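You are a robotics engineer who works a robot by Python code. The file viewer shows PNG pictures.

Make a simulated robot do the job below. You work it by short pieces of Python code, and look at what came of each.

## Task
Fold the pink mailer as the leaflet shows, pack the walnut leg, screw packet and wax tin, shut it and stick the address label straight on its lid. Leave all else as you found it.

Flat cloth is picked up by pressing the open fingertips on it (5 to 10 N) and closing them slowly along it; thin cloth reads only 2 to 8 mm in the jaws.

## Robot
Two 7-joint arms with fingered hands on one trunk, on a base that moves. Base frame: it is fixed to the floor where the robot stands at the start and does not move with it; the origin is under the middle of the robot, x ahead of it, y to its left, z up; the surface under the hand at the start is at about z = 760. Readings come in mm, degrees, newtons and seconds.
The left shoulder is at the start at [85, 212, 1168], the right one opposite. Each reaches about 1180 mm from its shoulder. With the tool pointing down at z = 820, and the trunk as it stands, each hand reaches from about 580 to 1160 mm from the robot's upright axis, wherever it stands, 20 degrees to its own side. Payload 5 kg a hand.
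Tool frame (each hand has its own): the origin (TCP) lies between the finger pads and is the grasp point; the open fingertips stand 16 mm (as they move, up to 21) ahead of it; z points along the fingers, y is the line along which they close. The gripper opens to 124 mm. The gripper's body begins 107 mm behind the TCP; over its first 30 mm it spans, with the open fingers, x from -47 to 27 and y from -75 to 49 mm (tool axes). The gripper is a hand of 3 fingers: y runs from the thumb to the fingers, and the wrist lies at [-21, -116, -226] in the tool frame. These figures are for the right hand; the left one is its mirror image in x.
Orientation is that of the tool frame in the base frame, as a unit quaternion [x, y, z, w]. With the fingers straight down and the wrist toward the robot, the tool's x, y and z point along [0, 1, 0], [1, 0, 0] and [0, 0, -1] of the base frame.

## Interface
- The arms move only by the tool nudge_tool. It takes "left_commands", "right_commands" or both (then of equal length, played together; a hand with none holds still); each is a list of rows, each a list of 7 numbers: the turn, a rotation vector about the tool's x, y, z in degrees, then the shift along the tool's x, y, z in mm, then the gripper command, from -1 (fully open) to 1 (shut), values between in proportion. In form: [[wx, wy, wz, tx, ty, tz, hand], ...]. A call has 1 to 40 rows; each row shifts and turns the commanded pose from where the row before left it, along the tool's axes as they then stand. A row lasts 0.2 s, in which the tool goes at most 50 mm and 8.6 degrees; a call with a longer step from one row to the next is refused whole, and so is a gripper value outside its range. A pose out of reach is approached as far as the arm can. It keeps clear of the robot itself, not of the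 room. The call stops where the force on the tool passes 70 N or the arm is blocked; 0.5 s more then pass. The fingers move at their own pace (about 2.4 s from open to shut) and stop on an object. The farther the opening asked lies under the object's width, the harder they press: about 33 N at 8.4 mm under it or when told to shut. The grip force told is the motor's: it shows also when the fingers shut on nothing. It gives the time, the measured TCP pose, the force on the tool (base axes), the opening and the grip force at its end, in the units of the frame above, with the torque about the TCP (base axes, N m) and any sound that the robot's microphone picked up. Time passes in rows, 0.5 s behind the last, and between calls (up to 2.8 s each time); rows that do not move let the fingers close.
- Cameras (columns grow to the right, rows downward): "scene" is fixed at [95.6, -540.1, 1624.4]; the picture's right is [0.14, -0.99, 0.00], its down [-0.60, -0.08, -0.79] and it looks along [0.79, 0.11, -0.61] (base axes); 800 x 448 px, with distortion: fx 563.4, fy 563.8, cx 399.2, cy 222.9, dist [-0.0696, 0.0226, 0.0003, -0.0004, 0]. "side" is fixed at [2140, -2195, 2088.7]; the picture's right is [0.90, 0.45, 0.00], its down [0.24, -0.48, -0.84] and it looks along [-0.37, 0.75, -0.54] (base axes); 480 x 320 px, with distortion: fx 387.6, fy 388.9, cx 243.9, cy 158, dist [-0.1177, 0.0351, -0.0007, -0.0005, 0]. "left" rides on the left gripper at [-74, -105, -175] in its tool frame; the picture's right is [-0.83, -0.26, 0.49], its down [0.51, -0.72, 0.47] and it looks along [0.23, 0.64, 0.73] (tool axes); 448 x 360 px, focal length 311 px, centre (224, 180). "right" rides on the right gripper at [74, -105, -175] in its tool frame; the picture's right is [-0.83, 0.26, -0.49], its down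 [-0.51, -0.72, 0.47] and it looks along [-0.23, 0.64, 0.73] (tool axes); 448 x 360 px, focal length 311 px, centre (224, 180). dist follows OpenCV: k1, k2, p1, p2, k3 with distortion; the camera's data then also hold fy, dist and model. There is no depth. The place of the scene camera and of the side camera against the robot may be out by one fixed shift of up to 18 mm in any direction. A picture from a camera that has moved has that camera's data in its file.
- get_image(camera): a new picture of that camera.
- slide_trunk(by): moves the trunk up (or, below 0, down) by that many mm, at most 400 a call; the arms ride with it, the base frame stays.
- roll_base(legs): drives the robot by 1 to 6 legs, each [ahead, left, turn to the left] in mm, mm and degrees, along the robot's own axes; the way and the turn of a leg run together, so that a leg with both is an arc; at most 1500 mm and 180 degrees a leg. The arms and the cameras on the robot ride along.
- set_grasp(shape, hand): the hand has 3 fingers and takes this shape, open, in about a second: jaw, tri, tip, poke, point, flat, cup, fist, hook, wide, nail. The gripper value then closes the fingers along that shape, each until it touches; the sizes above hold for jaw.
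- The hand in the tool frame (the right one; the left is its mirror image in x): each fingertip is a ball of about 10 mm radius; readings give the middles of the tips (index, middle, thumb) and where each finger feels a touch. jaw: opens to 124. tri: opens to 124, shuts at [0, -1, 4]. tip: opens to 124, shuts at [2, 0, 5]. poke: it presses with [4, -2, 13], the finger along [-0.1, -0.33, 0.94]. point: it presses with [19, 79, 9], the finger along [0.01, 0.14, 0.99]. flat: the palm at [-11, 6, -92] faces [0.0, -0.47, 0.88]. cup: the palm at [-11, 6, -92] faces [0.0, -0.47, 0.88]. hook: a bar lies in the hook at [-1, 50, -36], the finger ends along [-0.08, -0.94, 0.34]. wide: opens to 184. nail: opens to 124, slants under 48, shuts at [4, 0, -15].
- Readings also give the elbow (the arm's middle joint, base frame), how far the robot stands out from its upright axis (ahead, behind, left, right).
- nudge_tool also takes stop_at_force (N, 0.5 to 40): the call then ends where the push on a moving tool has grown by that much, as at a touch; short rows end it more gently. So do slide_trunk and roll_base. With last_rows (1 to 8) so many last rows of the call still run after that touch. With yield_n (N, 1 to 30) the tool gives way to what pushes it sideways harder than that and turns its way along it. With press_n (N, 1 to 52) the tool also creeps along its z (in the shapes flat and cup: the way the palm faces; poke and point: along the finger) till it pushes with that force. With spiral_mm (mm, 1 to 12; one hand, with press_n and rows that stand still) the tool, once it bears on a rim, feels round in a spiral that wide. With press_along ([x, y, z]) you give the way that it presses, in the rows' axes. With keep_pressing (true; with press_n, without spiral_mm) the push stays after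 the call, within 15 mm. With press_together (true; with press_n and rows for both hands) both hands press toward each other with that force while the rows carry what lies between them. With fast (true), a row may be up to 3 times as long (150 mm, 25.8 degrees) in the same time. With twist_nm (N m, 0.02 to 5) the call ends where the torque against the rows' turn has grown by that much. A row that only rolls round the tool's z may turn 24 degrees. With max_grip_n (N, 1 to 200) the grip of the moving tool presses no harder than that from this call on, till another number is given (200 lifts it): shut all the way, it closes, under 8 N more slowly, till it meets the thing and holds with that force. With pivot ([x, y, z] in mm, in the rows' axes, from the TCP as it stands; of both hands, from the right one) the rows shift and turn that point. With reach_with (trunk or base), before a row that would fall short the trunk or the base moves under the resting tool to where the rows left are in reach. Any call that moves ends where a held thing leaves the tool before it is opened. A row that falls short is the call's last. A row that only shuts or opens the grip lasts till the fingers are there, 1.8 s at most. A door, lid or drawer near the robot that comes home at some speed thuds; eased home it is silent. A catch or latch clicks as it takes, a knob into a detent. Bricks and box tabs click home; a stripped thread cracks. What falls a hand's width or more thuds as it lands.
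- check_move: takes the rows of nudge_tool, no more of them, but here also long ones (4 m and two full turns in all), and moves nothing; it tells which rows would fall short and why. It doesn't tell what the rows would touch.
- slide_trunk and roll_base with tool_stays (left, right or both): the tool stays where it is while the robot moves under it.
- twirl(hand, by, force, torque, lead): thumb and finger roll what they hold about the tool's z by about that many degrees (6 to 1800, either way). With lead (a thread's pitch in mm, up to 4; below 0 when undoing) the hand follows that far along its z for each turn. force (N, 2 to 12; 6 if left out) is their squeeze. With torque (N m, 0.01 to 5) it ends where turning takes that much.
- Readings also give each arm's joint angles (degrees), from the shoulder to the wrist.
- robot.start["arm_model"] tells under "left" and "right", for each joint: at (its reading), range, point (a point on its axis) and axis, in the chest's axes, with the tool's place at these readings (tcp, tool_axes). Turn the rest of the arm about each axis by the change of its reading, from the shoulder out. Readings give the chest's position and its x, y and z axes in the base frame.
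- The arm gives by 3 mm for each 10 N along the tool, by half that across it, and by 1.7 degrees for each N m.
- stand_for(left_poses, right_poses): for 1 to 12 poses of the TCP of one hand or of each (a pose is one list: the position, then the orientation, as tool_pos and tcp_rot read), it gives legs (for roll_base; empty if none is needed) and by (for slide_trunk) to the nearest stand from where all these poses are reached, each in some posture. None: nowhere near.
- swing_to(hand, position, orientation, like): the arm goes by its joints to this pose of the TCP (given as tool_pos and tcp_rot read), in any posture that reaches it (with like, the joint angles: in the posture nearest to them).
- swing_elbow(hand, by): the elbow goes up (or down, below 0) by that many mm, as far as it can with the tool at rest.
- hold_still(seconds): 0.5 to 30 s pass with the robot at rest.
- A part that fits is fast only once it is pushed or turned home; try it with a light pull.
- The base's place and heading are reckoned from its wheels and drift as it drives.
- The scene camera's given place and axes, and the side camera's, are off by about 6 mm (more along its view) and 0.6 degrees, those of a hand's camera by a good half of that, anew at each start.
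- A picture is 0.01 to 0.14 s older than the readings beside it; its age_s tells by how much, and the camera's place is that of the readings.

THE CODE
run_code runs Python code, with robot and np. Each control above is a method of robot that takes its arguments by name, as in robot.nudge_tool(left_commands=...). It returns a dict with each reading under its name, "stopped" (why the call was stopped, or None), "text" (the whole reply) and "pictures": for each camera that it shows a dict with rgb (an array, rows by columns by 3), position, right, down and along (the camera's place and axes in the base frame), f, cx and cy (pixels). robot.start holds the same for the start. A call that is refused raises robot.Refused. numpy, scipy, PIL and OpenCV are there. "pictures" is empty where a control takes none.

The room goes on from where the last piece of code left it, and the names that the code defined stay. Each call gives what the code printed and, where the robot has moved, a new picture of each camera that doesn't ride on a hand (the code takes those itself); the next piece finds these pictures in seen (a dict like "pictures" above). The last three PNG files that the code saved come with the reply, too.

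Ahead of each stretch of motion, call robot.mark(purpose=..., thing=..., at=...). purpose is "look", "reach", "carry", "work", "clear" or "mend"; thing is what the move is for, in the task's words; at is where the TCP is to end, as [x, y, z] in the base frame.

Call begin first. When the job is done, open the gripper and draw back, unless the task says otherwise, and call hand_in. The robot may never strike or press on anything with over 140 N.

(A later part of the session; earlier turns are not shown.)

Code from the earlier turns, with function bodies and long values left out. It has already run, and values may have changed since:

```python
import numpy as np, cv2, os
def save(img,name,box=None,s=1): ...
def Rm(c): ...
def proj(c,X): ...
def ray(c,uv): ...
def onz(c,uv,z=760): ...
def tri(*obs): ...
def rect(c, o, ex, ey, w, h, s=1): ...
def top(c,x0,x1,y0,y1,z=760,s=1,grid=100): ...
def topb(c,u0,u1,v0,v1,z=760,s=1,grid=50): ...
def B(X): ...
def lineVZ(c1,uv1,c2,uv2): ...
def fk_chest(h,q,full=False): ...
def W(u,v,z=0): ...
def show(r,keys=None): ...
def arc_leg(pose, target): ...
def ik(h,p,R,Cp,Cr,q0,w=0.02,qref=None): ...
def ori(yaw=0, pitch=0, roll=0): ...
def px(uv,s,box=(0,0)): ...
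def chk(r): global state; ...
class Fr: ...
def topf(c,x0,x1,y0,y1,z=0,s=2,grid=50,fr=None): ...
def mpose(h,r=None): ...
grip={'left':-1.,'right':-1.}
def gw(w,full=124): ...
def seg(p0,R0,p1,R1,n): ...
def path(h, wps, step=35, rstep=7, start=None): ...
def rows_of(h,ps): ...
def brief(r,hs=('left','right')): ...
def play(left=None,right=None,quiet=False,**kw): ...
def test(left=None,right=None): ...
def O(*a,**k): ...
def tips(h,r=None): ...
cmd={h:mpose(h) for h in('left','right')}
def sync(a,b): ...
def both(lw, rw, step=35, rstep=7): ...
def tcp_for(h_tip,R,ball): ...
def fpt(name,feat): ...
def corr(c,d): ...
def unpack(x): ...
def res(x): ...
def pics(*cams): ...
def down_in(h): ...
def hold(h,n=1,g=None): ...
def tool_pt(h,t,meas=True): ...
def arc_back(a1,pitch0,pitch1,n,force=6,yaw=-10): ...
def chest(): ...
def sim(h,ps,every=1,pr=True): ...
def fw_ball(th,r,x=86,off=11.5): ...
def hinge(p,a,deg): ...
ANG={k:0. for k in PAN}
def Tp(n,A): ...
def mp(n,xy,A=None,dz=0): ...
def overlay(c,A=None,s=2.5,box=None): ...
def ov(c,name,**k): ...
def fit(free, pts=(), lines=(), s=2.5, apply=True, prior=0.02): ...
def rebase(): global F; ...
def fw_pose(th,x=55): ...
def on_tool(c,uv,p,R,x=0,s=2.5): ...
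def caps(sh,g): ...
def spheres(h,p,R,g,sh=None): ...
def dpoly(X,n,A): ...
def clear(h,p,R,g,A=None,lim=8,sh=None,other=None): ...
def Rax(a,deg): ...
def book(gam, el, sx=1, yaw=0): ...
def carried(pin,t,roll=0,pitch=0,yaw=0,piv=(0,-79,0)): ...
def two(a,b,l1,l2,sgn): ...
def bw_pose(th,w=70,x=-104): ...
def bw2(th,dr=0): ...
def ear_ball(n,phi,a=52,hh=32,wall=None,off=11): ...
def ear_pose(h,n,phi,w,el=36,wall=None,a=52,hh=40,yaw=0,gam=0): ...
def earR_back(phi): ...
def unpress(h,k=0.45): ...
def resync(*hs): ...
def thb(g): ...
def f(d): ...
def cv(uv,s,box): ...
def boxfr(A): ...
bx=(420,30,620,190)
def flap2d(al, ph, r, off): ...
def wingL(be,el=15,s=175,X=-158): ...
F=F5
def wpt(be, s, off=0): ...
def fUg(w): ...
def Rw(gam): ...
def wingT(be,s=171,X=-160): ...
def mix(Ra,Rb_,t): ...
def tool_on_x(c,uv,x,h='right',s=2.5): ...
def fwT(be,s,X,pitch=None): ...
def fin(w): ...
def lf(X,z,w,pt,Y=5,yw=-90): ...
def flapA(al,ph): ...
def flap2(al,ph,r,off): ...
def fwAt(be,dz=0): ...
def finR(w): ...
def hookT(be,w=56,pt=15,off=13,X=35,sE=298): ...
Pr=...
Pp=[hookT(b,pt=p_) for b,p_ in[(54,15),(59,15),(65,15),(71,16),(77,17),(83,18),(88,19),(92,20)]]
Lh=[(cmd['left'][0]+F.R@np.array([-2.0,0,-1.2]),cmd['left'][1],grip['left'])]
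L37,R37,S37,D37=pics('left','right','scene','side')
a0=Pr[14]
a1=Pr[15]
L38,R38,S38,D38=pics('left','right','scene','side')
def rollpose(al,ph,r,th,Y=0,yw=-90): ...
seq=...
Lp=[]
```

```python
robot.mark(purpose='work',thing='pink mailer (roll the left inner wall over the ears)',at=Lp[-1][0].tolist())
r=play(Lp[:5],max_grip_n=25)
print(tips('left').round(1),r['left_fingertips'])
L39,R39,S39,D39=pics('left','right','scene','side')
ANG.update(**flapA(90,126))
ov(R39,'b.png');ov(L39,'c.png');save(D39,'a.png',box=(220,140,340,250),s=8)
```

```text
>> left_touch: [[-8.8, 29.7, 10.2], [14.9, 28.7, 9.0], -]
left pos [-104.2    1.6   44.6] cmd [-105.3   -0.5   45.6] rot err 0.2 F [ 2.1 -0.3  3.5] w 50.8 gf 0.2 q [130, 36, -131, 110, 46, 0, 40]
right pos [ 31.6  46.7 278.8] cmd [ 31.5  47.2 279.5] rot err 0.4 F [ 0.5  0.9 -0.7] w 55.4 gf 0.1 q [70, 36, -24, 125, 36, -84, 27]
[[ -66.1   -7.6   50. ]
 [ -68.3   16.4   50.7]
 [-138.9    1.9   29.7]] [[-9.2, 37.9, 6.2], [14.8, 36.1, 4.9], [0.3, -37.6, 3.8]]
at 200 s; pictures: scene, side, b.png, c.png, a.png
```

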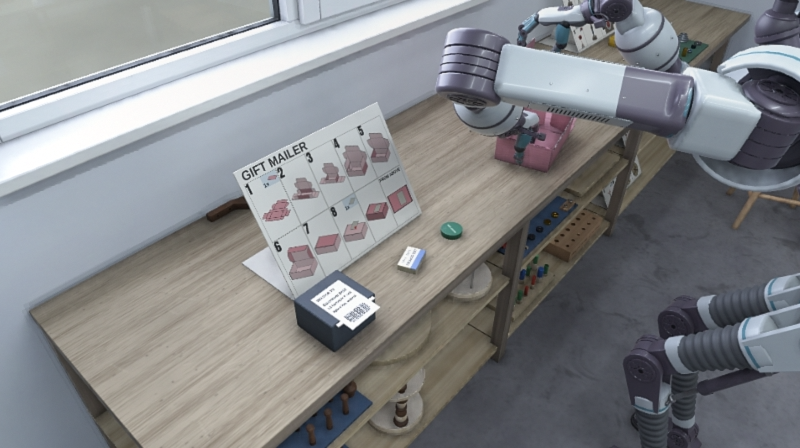

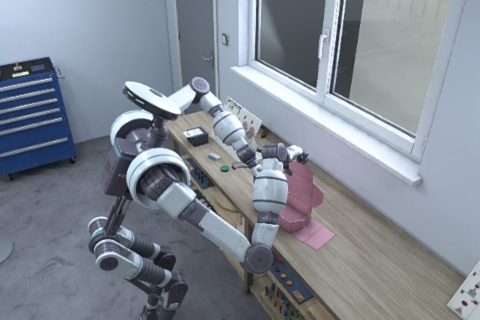

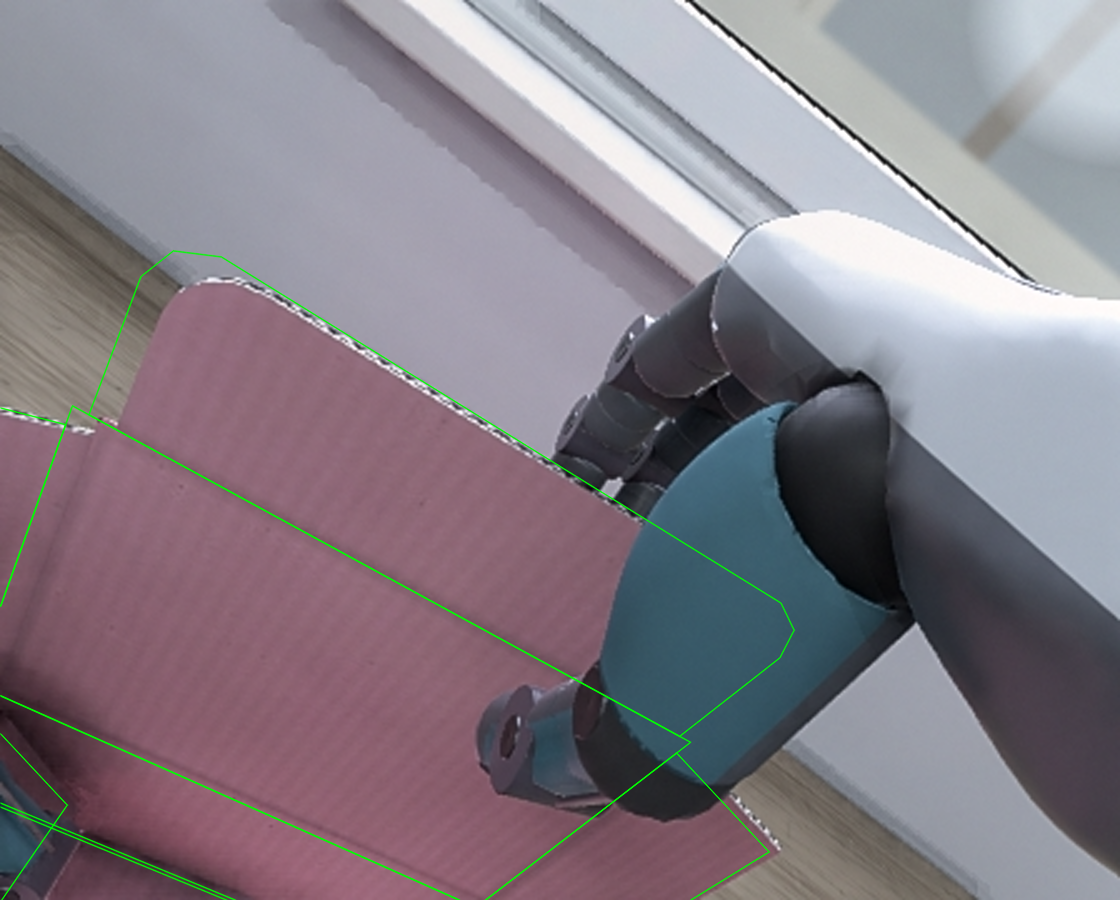

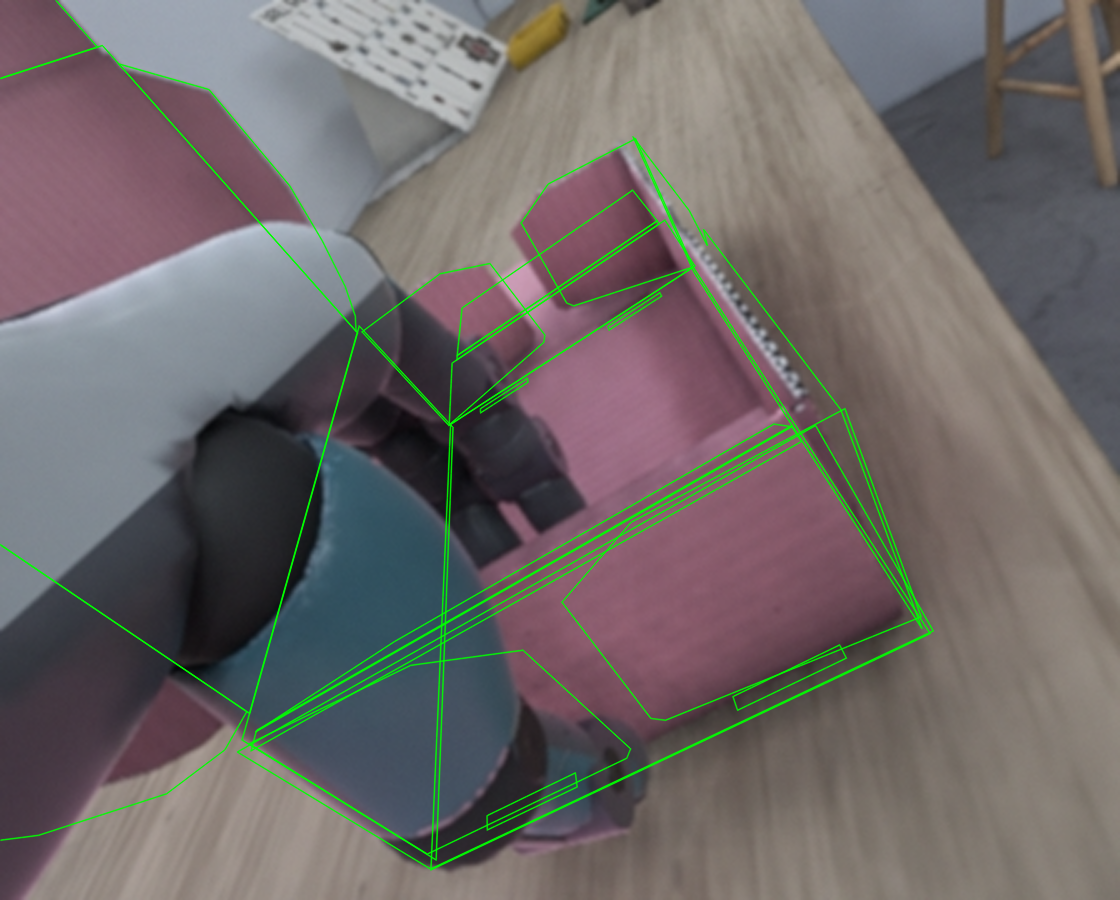

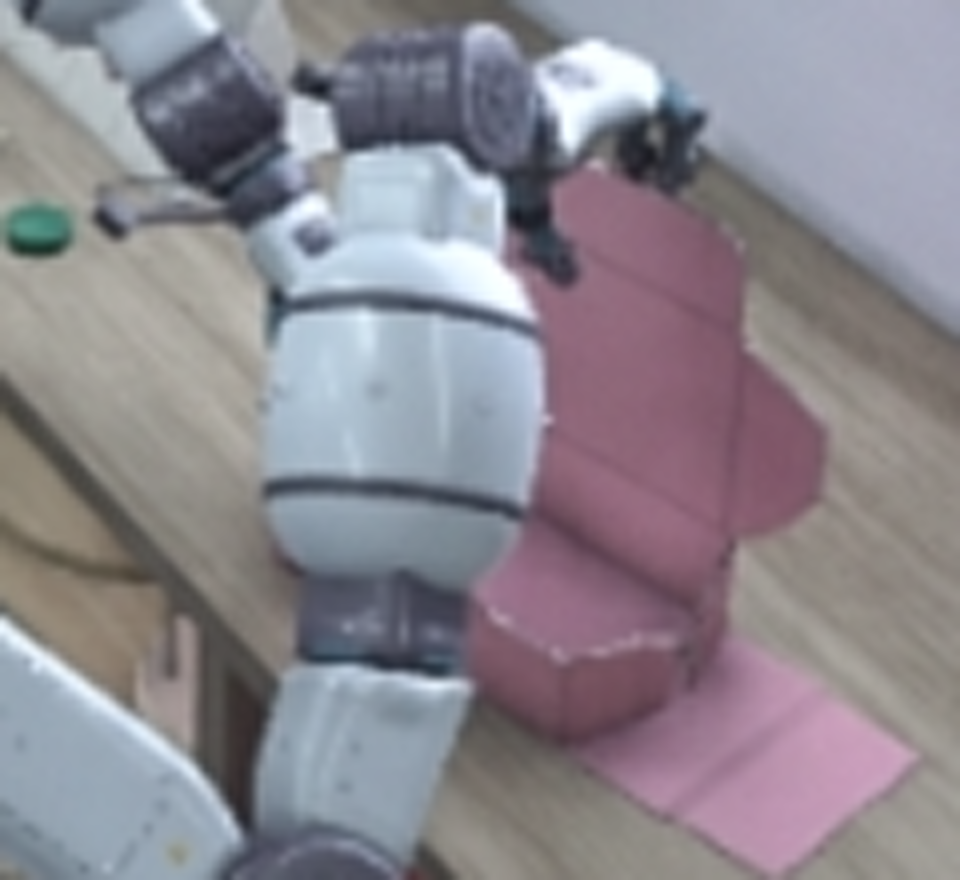

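```python
sh=F.R@np.array([4,2,0])
P=[(a+sh*min(1,(i+1)/2),b,g_) for i,(a,b,g_) in enumerate(Lp[5:])]
P+=[(P[-1][0],P[-1][1],1)]
r=play(P,max_grip_n=30)
print(r['text'])
print(tips('left').round(1),r['left_fingertips'])
L40,R40,S40,D40=pics('left','right','scene','side')
ANG.update(x=4,y=4,fw=88,**flapA(90,180))
ov(R40,'b.png');ov(L40,'c.png');save(S40,'a.png',box=bx,s=5)
```

```text
>> left_touch: [[-7.8, 12.1, 5.3], [15.8, 15.4, 5.8], [-0.7, -13.2, 3.6]]
left pos [-119.7    2.7   25.1] cmd [-119.5    1.5   26. ] rot err 0.2 F [ 0.6 -0.3  0.3] w 26.3 gf 19.5 q [132, 31, -130, 108, 89, -18, 2]
right pos [ 30.3  47.3 280.3] cmd [ 31.5  47.2 279.5] rot err 0.3 F [ 0.3  0.1 -0.3] w 55.4 gf 0.1 q [70, 36, -24, 125, 36, -84, 27]
time: 202.7
left_tool_pos: [1516.4, -705.6, 787.1]
left_tcp_rot: [0.816, 0.578, 0.001, 0.001]
left_ft_force: [0.5, -0.5, 0.3]
left_ft_torque: [-0.04, -0.11, -0.01]
left_gripper_width: 26.3
left_grip_force: 19.5
left_shape: jaw
left_fingertips: [[-9.0, 20.4, 4.2], [15.6, 22.1, 3.5], [0.0, -20.7, 3.0]]
left_touch: [[-7.8, 12.1, 5.3], [15.8, 15.4, 5.8], [-0.7, -13.2, 3.6]]
left_joint angles: [132.3, 30.6, -130.2, 107.7, 89.1, -17.6, 1.8]
left_elbow: [1062.7, -556.0, 1267.0]
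right_tool_pos: [1672.7, -713.6, 1042.3]
right_tcp_rot: [0.167, 0.97, 0.172, 0.032]
right_ft_force: [0.3, 0.0, -0.3]
right_ft_torque: [-0.02, -0.03, -0.04]
right_gripper_width: 55.4
right_grip_force: 0.1
right_shape: jaw
right_fingertips: [[8.6, 37.8, 5.8], [-15.8, 37.5, 4.8], [0.5, -39.4, 3.1]]
right_joint angles: [70.1, 35.9, -23.6, 124.8, 35.6, -84.3, 26.8]
right_elbow: [1705.8, -1216.5, 918.6]
left joints allow a turn about the tool's z of: [0.0, 0.0]
trunk travel left (down, up): [-397.0, 166.0]
robot x, y, heading: [1109.8, -1213.2, 52.9]
stands out: [812.0, 272.0, 524.0, 572.0]
chest position: [1144.3, -1166.0, 1209.8]
chest axes: [[0.5205, 0.6917, -0.5006], [-0.7992, 0.601, -0.0006], [0.3005, 0.4004, 0.8657]]
stops so far: 1
[[ -99.3   -6.3   21. ]
 [ -97.6   18.3   21.7]
 [-140.4    2.6   22. ]] [[-9.0, 20.4, 4.2], [15.6, 22.1, 3.5], [0.0, -20.7, 3.0]]
at 203 s; pictures: scene, side, b.png, c.png, a.png
```

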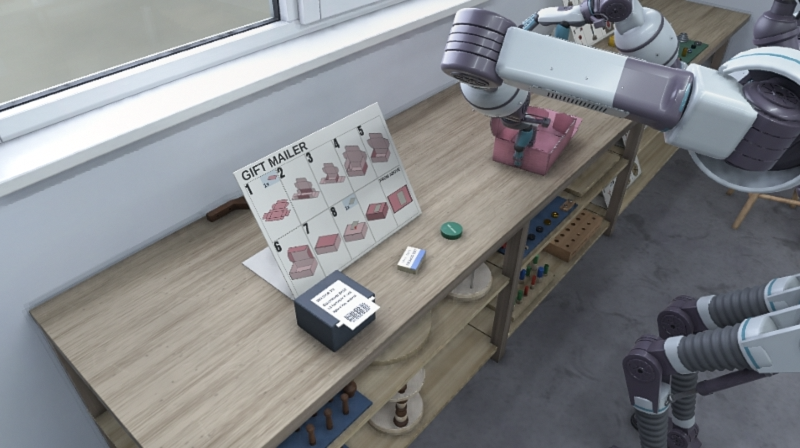

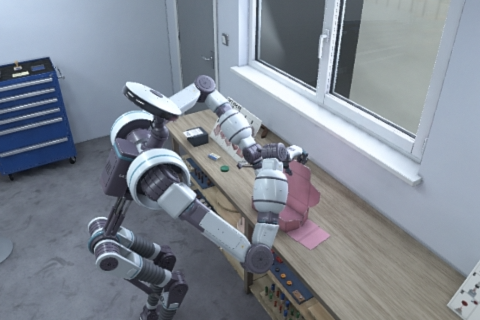

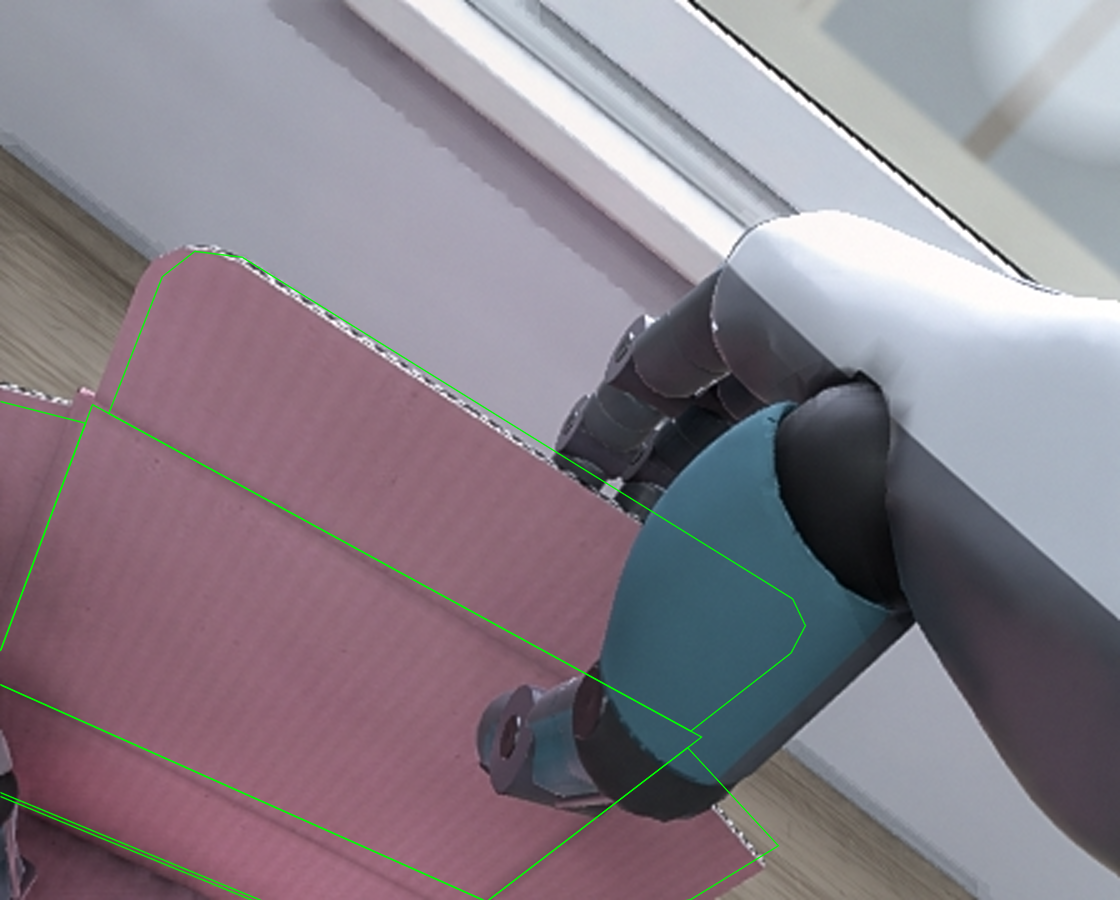

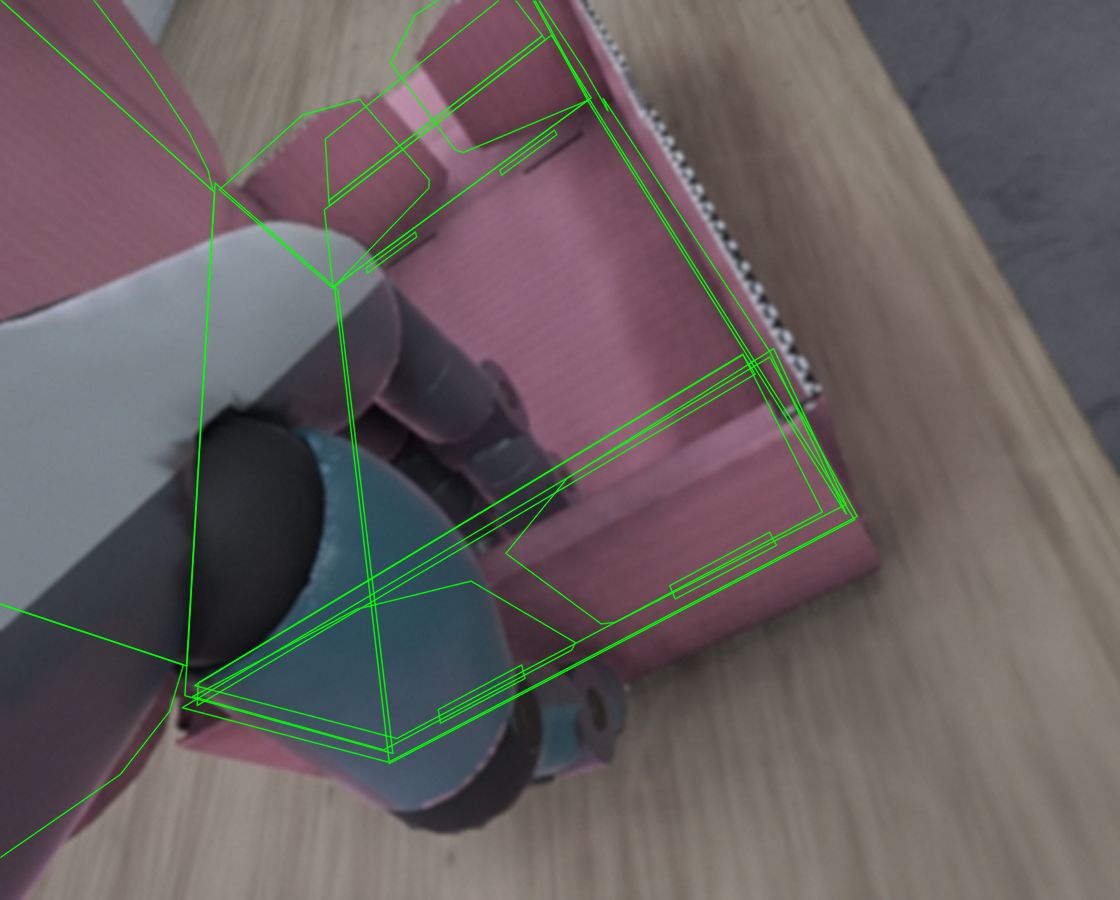

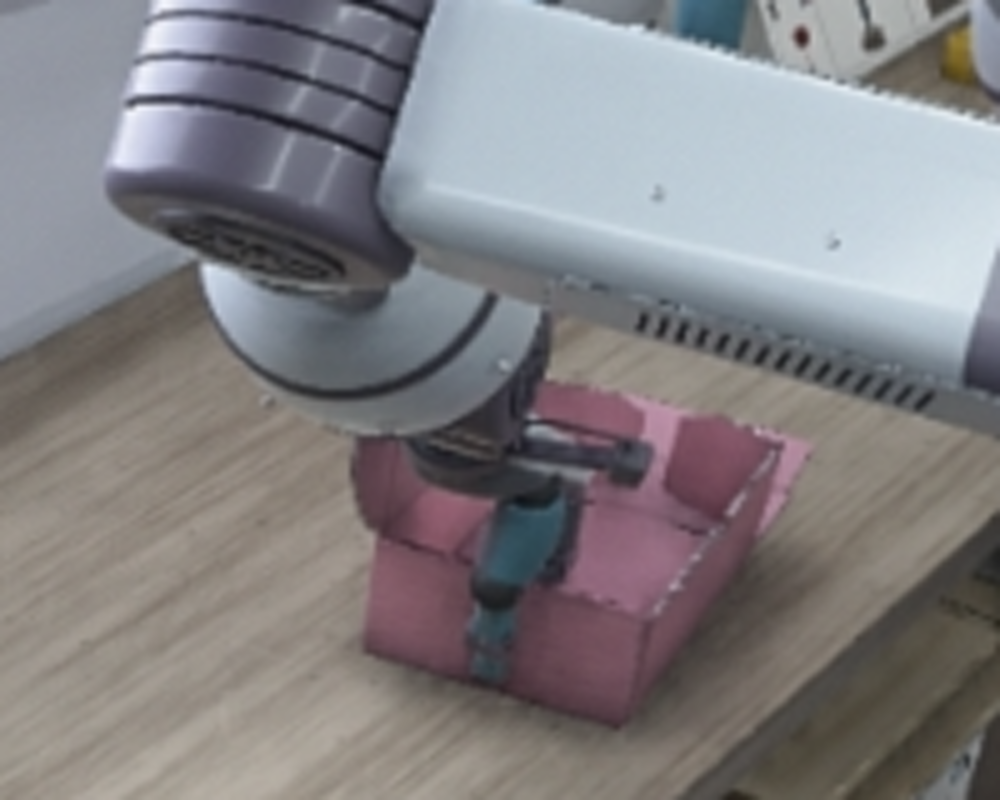

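```python
r=chk(robot.hold_still(seconds=0.5));brief(r);print(r['left_fingertips'])
L41,R41,S41,D41=pics('left','right','scene','side')
save(L41,'c.png',box=(200,120,380,290),s=6);save(R41,'b.png',box=(0,250,130,360),s=7);save(S41,'a.png',box=(480,95,590,185),s=9)
```

```text
>> left_touch: [[-7.7, 5.3, 4.3], [16.0, 6.9, 4.5], [-1.4, -3.1, 1.9]]
>> right_touch: [[9.2, 29.1, 1.4], -, -]
left pos [-119.2    2.3   25.3] cmd [-119.5    1.5   26. ] rot err 0.0 F [ 0.9 -0.1  1.3] w 11.3 gf 29.9 q [132, 31, -130, 108, 89, -18, 2]
right pos [ 30.7  46.9 280.2] cmd [ 31.5  47.2 279.5] rot err 0.3 F [-1.  -0.4  0.4] w 55.4 gf 0.1 q [70, 36, -24, 125, 36, -84, 27]
[[-8.1, 12.4, 3.5], [16.2, 13.8, 4.7], [-1.4, -10.4, 0.4]]
at 204 s; pictures: scene, side, c.png, b.png, a.png
```

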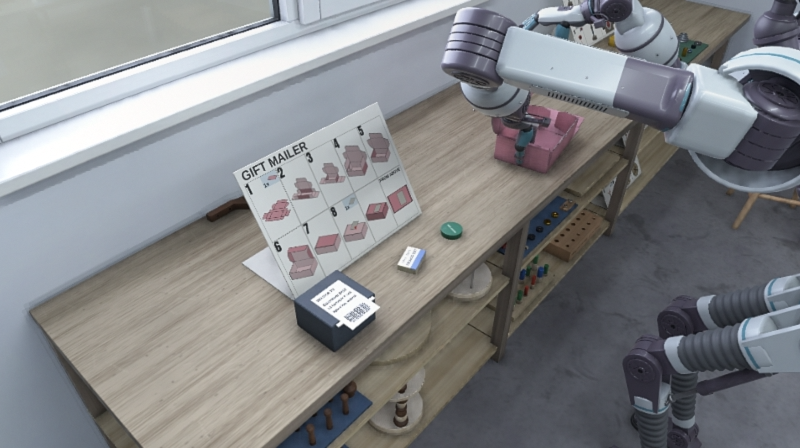

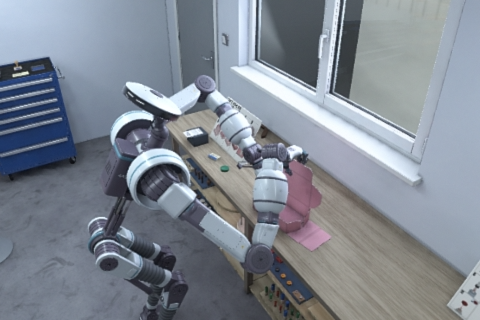

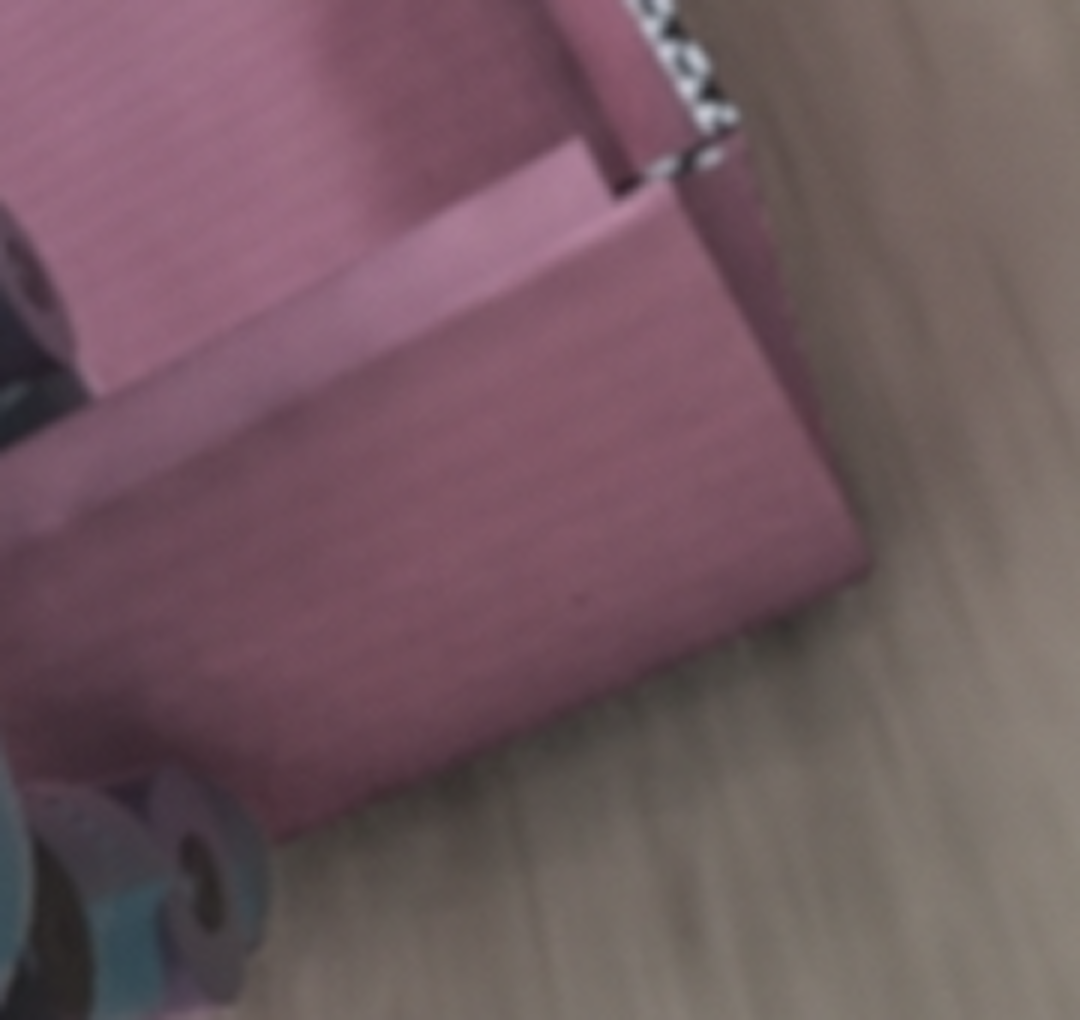

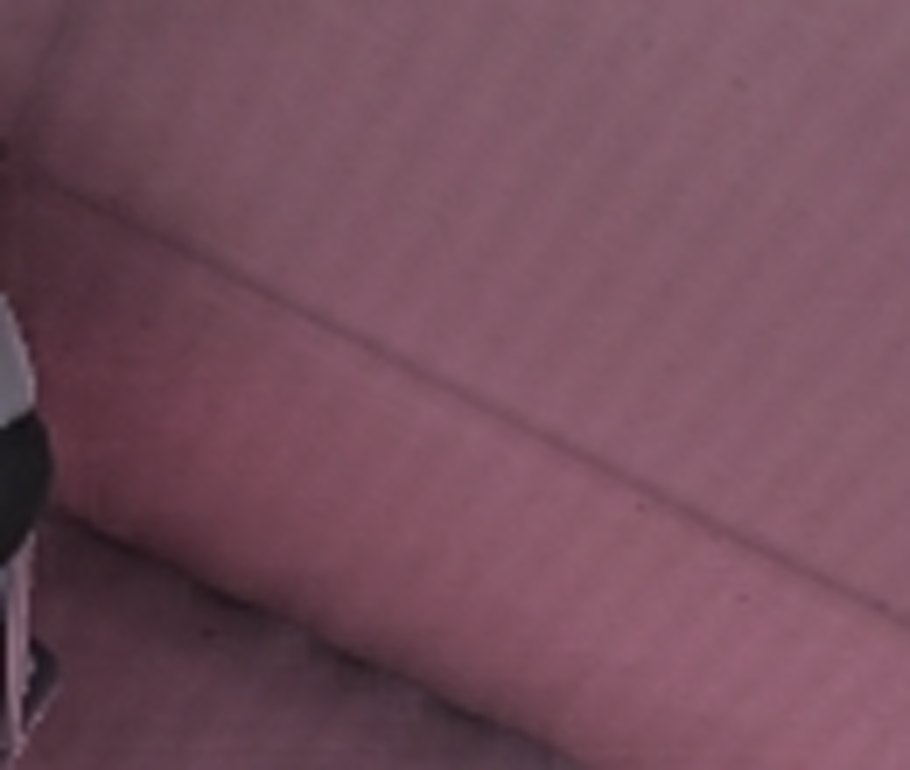

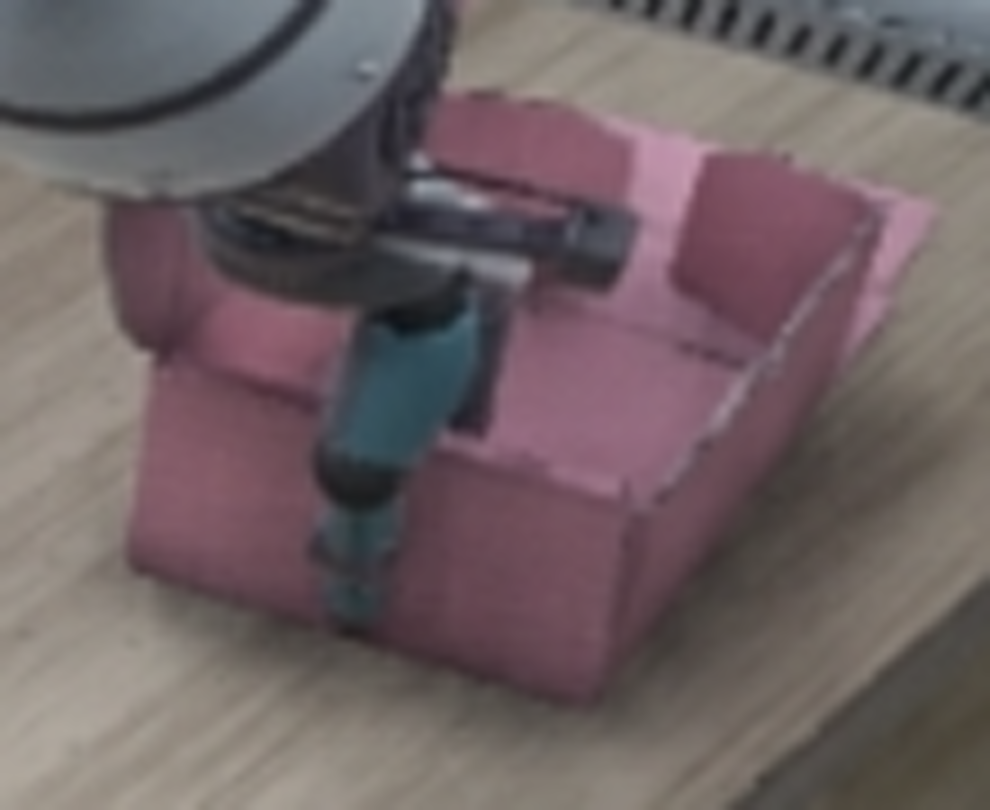

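```python
print(r['text']);print([k for k in r.keys()])
ov(L41,'c.png');ov(S41,'a.png',box=bx,s=5);save(D41,'b.png',box=(220,140,340,250),s=8)
```

```text
time: 204.3
left_tool_pos: [1516.8, -706.1, 787.3]
left_tcp_rot: [0.817, 0.577, 0.0, 0.0]
left_ft_force: [0.8, -0.4, 1.3]
left_mean force: [-0.03, -0.57, 0.31]
left_ft_torque: [-0.04, -0.04, -0.07]
left_gripper_width: 11.3
left_grip_force: 29.9
left_shape: jaw
left_fingertips: [[-8.1, 12.4, 3.5], [16.2, 13.8, 4.7], [-1.4, -10.4, 0.4]]
left_touch: [[-7.7, 5.3, 4.3], [16.0, 6.9, 4.5], [-1.4, -3.1, 1.9]]
left_joint angles: [132.3, 30.6, -130.2, 107.7, 89.3, -17.7, 1.6]
left_elbow: [1062.1, -559.8, 1265.7]
right_tool_pos: [1673.0, -714.1, 1042.2]
right_tcp_rot: [0.166, 0.97, 0.172, 0.032]
right_ft_force: [-1.1, 0.0, 0.4]
right_mean force: [-0.39, 0.38, -0.25]
right_ft_torque: [0.0, -0.01, 0.0]
right_gripper_width: 55.4
right_grip_force: 0.1
right_shape: jaw
right_fingertips: [[8.6, 37.8, 5.8], [-15.8, 37.5, 4.8], [0.5, -39.4, 3.1]]
right_touch: [[9.2, 29.1, 1.4], -, -]
right_joint angles: [70.1, 35.9, -23.6, 124.8, 35.6, -84.3, 26.8]
right_elbow: [1705.8, -1216.5, 918.6]
trunk travel left (down, up): [-397.0, 166.0]
robot x, y, heading: [1109.8, -1213.2, 52.9]
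stands out: [812.0, 273.0, 523.0, 572.0]
chest position: [1144.8, -1166.5, 1209.8]
chest axes: [[0.5204, 0.6919, -0.5005], [-0.7992, 0.6011, 0.0], [0.3009, 0.4, 0.8657]]
stops so far: 1
['stopped', 'text', 'time', 'left_tool_pos', 'left_tcp_rot', 'left_ft_force', 'left_mean force', 'left_ft_torque', 'left_gripper_width', 'left_grip_force', 'left_shape', 'left_fingertips', 'left_touch', 'left_joint angles', 'left_elbow', 'right_tool_pos', 'right_tcp_rot', 'right_ft_force', 'right_mean force', 'right_ft_torque', 'right_gripper_width', 'right_grip_force', 'right_shape', 'right_fingertips', 'right_touch', 'right_joint angles', 'right_elbow', 'trunk travel left (down, up)', 'robot x, y, heading', 'stands out', 'chest position', 'chest axes', 'stops so far', 'pictures']
at 204 s; pictures: c.png, a.png, b.png
```

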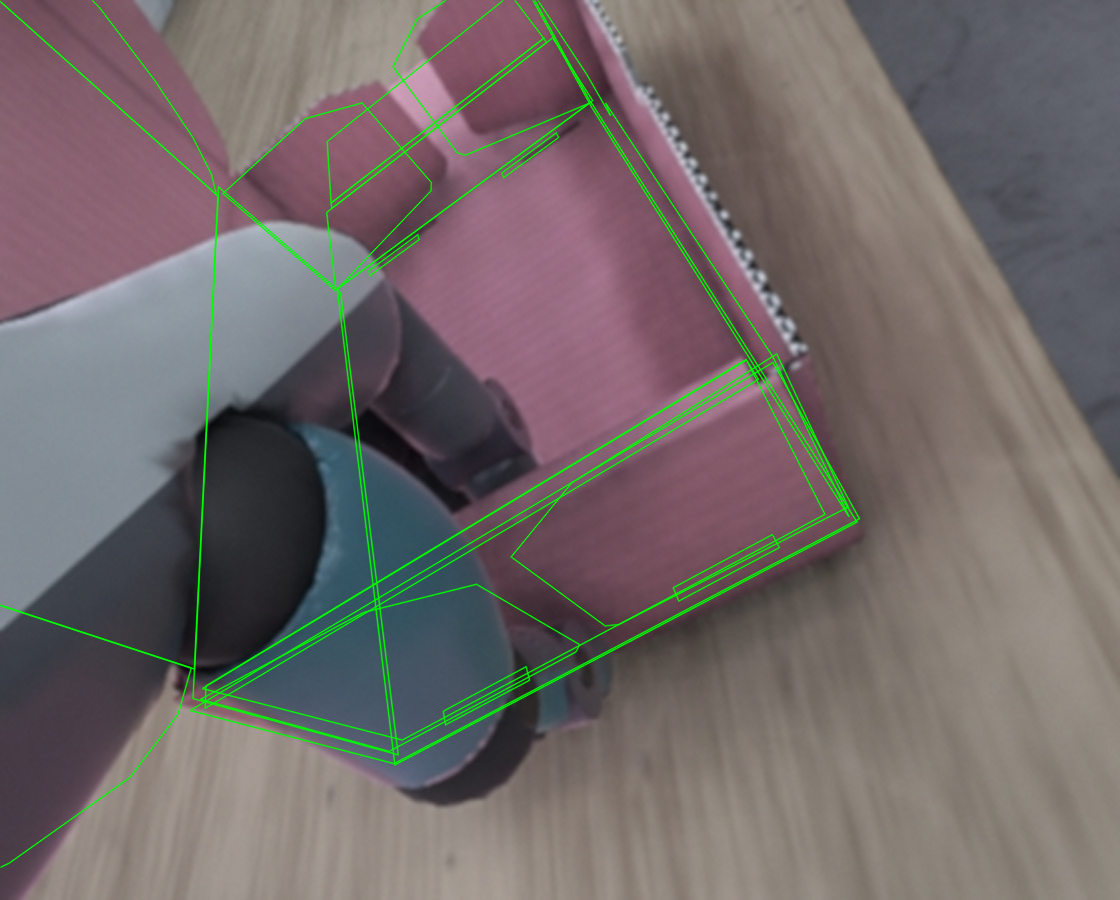

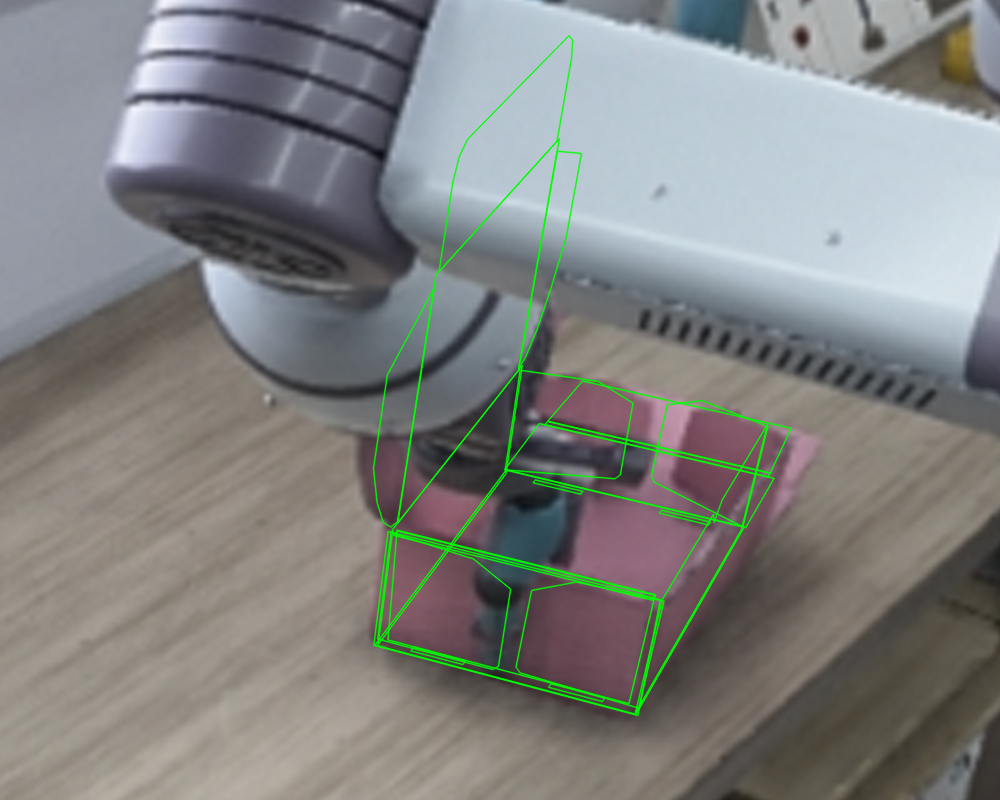

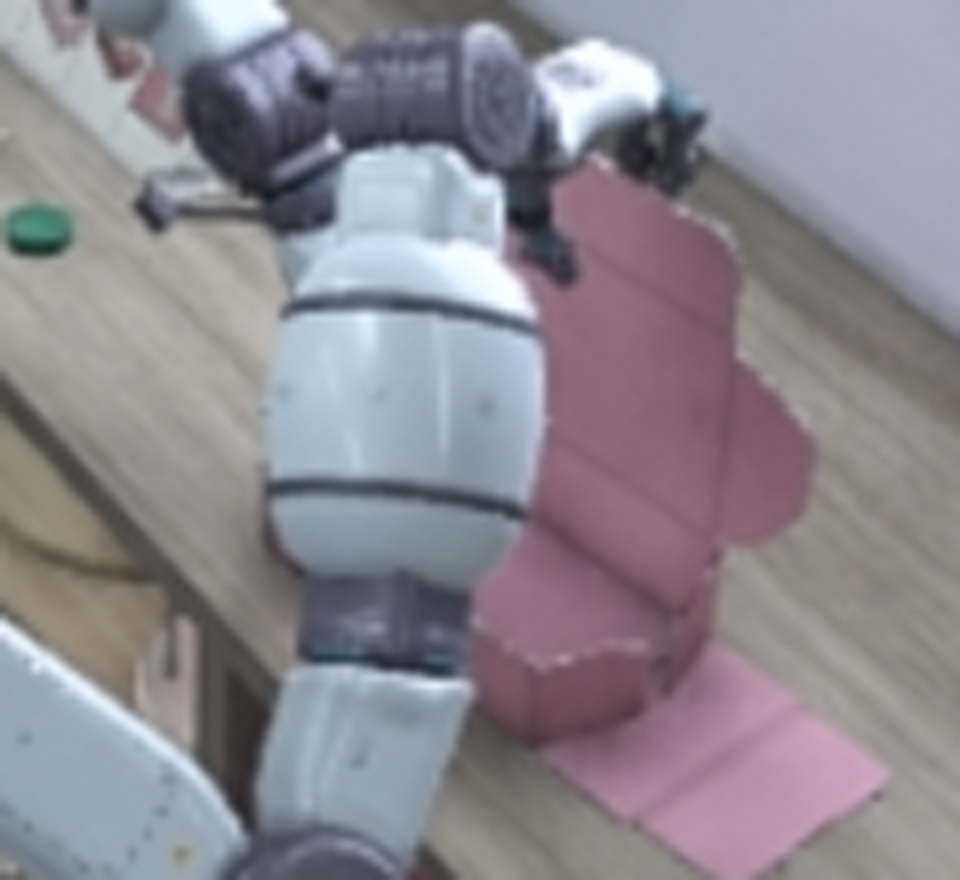

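```python
pts=[(L41,'base',(-127,-80),(862,540)),(L41,'oL',(-202,-80),(778,375)),(L41,'fw',(-123,-154),(806,355)),(L41,'base',(119.7,-42),(553,140)),(L41,'eFR',(197,-136.4),(420,38)),(L41,'eFR',(194,-82),(480,133)),(L41,'eBR',(197,136.4),(380,83)),(L41,'eBR',(194,82),(445,170)),(L41,'bw',(123,156),(232,178)),(L41,'oL',(-202,80),(178,693)),
(S41,'iR',(280.4,-73),cv((820,440),5,bx)),(S41,'base',(-126,-80),cv((632,718),5,bx)),(S41,'base',(-126,80),cv((372,642),5,bx))]
fit(['x','y','yaw','fw','bw','oL','eFR','eBR'],pts)
ov(L41,'c.png')
Fb=boxfr(ANG);print(B(Fb.o),Fb.ang,Fb.l(mpose('left')[0]),(Fb.R.T@mpose('left')[1]).round(2))
F6=F
def Rt(X,z,pt,Y=-30,yw=80,w=90):
    R=O(yw,pt);return (tcp_for(thb(gw(w)),R,(X,Y,z)),R,gw(w))
for (u,v,an) in[(1700,260,-36),(1640,260,-40),(1640,280,-46),(1590,260,-40)]:
    F=Fr(W(u,v,762),an);print(u,v,an)
    _=sim('right',[Rt(310,15,52),Rt(262,13,52),Rt(180,120,55),(F.w([123,0,26]),O(82,0),1)])
    _=sim('left',[(F.w([-123,0,26]),O(-90,0),1),(F.w([0,0,120]),O(-90,10),1),(F.w([100,0,16]),O(-85,20),1)])
F=F6
```

```text
{'x': 4.3, 'y': -1.8, 'yaw': -3.1, 'fw': 83.3, 'bw': 87.0, 'oL': 90.1, 'eFR': 70.6, 'eBR': 72.6} res [ 1.2 -1.4 -1.   0.9  0.2  0.9 -0.6  0.7 -1.6 -1.1  0.3  0.6 -1.9 -0.2
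  1.3  0.2 -0.  -3.2  4.1 -0.2 -0.  -0.6  0.3 -0.2  0.4 -0.4]
[1779.91012833  243.2519592   762.        ] -22.60398026735515 [-123.55179269   -2.59959856   25.3       ] [[-0.05  1.    0.  ]
 [ 1.    0.05  0.  ]
 [ 0.    0.   -1.  ]]
1700 260 -36
0 [52, 17, 26, 77, 99, -110, -75] 0.0 elbow [304.0, -421.0, 32.0] wrist [528.0, -47.0, 109.0]
1 [51, 14, 25, 82, 98, -107, -73] 0.0 elbow [275.0, -429.0, 18.0] wrist [480.0, -47.0, 107.0]
2 [53, 8, 22, 96, 98, -102, -59] 0.0 elbow [230.0, -410.0, 15.0] wrist [402.0, -48.0, 203.0]
3 [57, 19, -7, 98, 60, -105, -57] 0.0 elbow [295.0, -385.0, 48.0] wrist [241.0, 5.0, 252.0]
0 [119, 41, -111, 97, 116, -40, -51] 0.0 elbow [-566.0, -228.0, 416.0] wrist [-239.0, 21.0, 252.0]
1 [120, 35, -105, 98, 121, -36, -46] 0.0 elbow [-522.0, -199.0, 432.0] wrist [-153.0, 21.0, 322.0]
2 [107, 27, -103, 91, 119, -21, -49] 0.0 elbow [-462.0, -182.0, 332.0] wrist [-87.0, 5.0, 188.0]
1640 260 -40
0 [45, 13, 25, 90, 98, -102, -71] 0.0 elbow [359.0, -442.0, -0.0] wrist [528.0, -47.0, 109.0]
1 [44, 10, 22, 93, 96, -100, -70] 0.0 elbow [332.0, -448.0, -9.0] wrist [480.0, -47.0, 107.0]
2 [48, 5, 19, 104, 94, -95, -57] 0.0 elbow [288.0, -422.0, -5.0] wrist [402.0, -48.0, 203.0]
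3 [55, 15, -10, 102, 55, -103, -50] 0.0 elbow [351.0, -365.0, 34.0] wrist [241.0, 5.0, 252.0]
0 [117, 46, -109, 95, 121, -46, -62] 0.0 elbow [-517.0, -285.0, 409.0] wrist [-239.0, 21.0, 252.0]
1 [119, 41, -103, 98, 126, -42, -56] 0.0 elbow [-484.0, -255.0, 426.0] wrist [-153.0, 21.0, 322.0]
2 [106, 34, -100, 94, 126, -27, -61] 0.0 elbow [-434.0, -233.0, 327.0] wrist [-87.0, 5.0, 188.0]
1640 280 -46
0 [41, 11, 26, 96, 97, -97, -69] 0.0 elbow [401.0, -453.0, -13.0] wrist [528.0, -47.0, 109.0]
1 [41, 8, 23, 98, 94, -94, -69] 0.0 elbow [374.0, -458.0, -19.0] wrist [480.0, -47.0, 107.0]
2 [45, 4, 19, 108, 91, -90, -56] 0.0 elbow [329.0, -428.0, -13.0] wrist [402.0, -48.0, 203.0]
3 [55, 14, -9, 103, 52, -101, -46] 0.0 elbow [384.0, -350.0, 29.0] wrist [241.0, 5.0, 252.0]
0 [115, 42, -105, 87, 124, -53, -71] 0.0 elbow [-459.0, -335.0, 396.0] wrist [-239.0, 21.0, 252.0]
1 [117, 38, -100, 92, 130, -50, -65] 0.0 elbow [-435.0, -309.0, 413.0] wrist [-153.0, 21.0, 322.0]
2 [104, 32, -97, 89, 131, -36, -70] 0.0 elbow [-391.0, -291.0, 316.0] wrist [-87.0, 5.0, 188.0]
1590 260 -40
0 [43, 11, 21, 94, 98, -98, -70] 0.0 elbow [391.0, -451.0, -10.0] wrist [528.0, -47.0, 109.0]
1 [42, 8, 18, 97, 95, -95, -69] 0.0 elbow [365.0, -456.0, -16.0] wrist [480.0, -47.0, 107.0]
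2 [46, 3, 14, 107, 92, -91, -56] 0.0 elbow [320.0, -427.0, -11.0] wrist [402.0, -48.0, 203.0]
3 [56, 12, -14, 103, 53, -101, -46] 0.0 elbow [377.0, -354.0, 31.0] wrist [241.0, 5.0, 252.0]
0 [117, 50, -109, 95, 123, -48, -67] 0.0 elbow [-492.0, -305.0, 411.0] wrist [-239.0, 21.0, 252.0]
1 [120, 46, -104, 100, 128, -44, -61] 0.0 elbow [-465.0, -275.0, 428.0] wrist [-153.0, 21.0, 322.0]
2 [106, 39, -100, 96, 130, -29, -66] 0.0 elbow [-419.0, -250.0, 333.0] wrist [-87.0, 5.0, 188.0]
at 204 s; pictures: c.png
```

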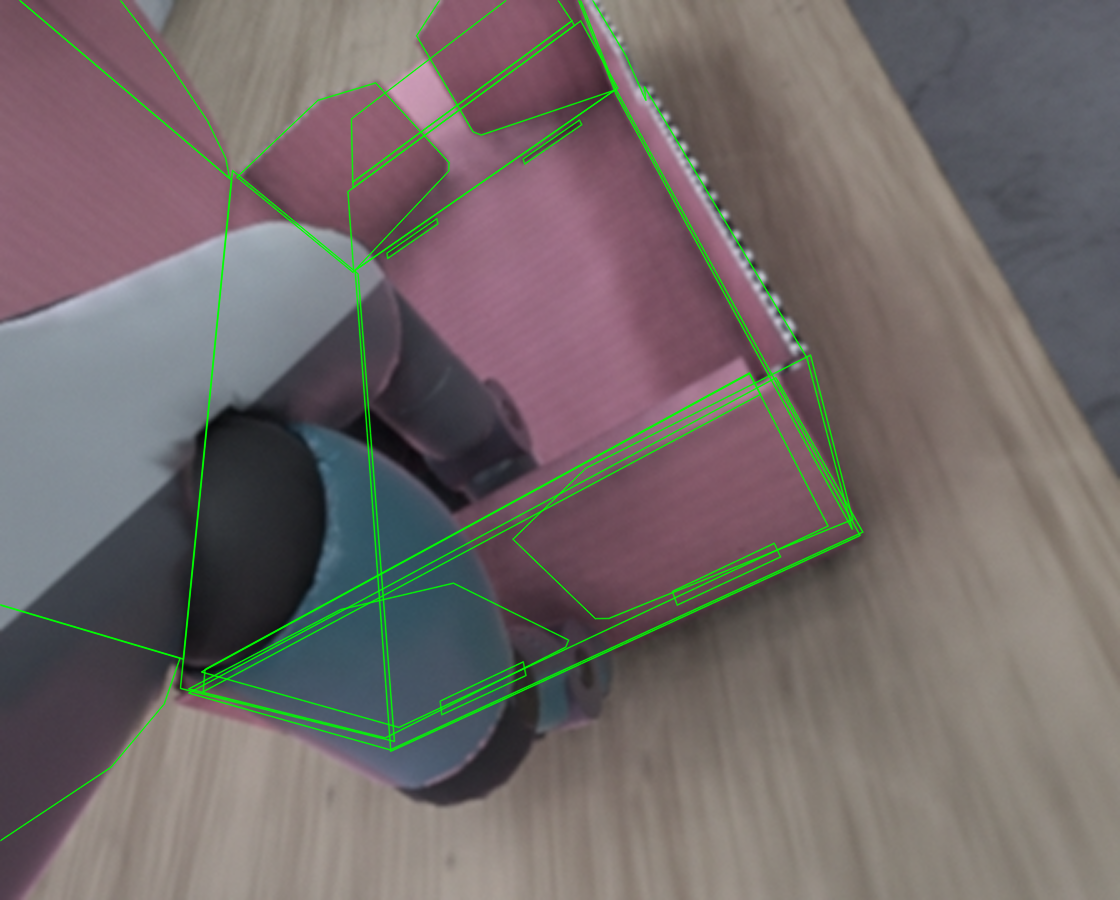

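```python
rebase();ANG.update(bw=86,lid=0)
pr=F.l(cmd['right'][0]);Rc=cmd['right'][1]
Pr=[(F.w(pr+[0,10,8]),Rc,grip['right']),(F.w(pr+[4,14,32]),Rc,grip['right'])]
Rv=O(45,18)
Pr+=path('right',[(F.w([75,-10,305]),mix(Rc,Rv,0.3),gw(70)),(F.w([150,-50,215]),Rv,gw(90))],step=38,rstep=7,start=Pr[-1])
for i,a in enumerate(Pr): print(i,F.l(a[0]).round(),clear('right',*a,ANG,lim=14,other=('left',)+cmd['left']+(grip['left'],)))
test(None,Pr);o=sim('right',Pr,4)
p,R=Pr[-1][:2];c=dict(R41);p0,R0=mpose('right')
def camat(c,h,p,R):
    p0,R0=mpose(h);c2=dict(c);D=R@R0.T;c2['position']=p+D@(np.array(c['position'])-p0)
    for k in('right','down','along'): c2[k]=D@np.array(c[k])
    return c2
c2=camat(R41,'right',p,R);print(F.l(c2['position']),proj(c2,F.w([[-120,-42,0],[-120,42,0],[-120,0,75]]))*2.5)
```

```text
0 [ 24.  60. 287.] {'index/tuck': -9, 'middle/tuck': -10}
1 [ 28.  64. 311.] {'index/tuck': 10, 'middle/tuck': 10}
2 [ 44.  40. 309.] {}
3 [ 59.  15. 307.] {}
4 [ 75. -10. 305.] {}
5 [ 90. -18. 287.] {}
6 [105. -26. 269.] {}
7 [120. -34. 251.] {}
8 [135. -42. 233.] {}
9 [150. -50. 215.] {}
check(10 rows): every row is in reach
right fingertips at the last pose, as now bent (base frame): [[1728.0, -824.0, 984.0], [1752.0, -815.0, 984.0], [1765.0, -889.0, 962.0]]
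0 [72, 35, -24, 123, 36, -85, 26] 0.0 elbow [247.0, -390.0, 161.0] wrist [56.0, -124.0, 460.0]
4 [65, 44, -12, 126, 57, -80, 13] 0.0 elbow [296.0, -466.0, 175.0] wrist [145.0, -182.0, 479.0]
8 [55, 48, -3, 115, 84, -76, -23] 0.0 elbow [303.0, -531.0, 159.0] wrist [265.0, -169.0, 411.0]
9 [54, 48, -2, 111, 89, -79, -32] 0.0 elbow [302.0, -536.0, 157.0] wrist [292.0, -162.0, 394.0]
[ 209.64046609 -212.58336781  346.42211441] [[121.70552272 420.2943371 ]
 [261.52025855 421.13996655]
 [238.79783648 328.71709368]]
at 204 s; pictures: scene, side
```

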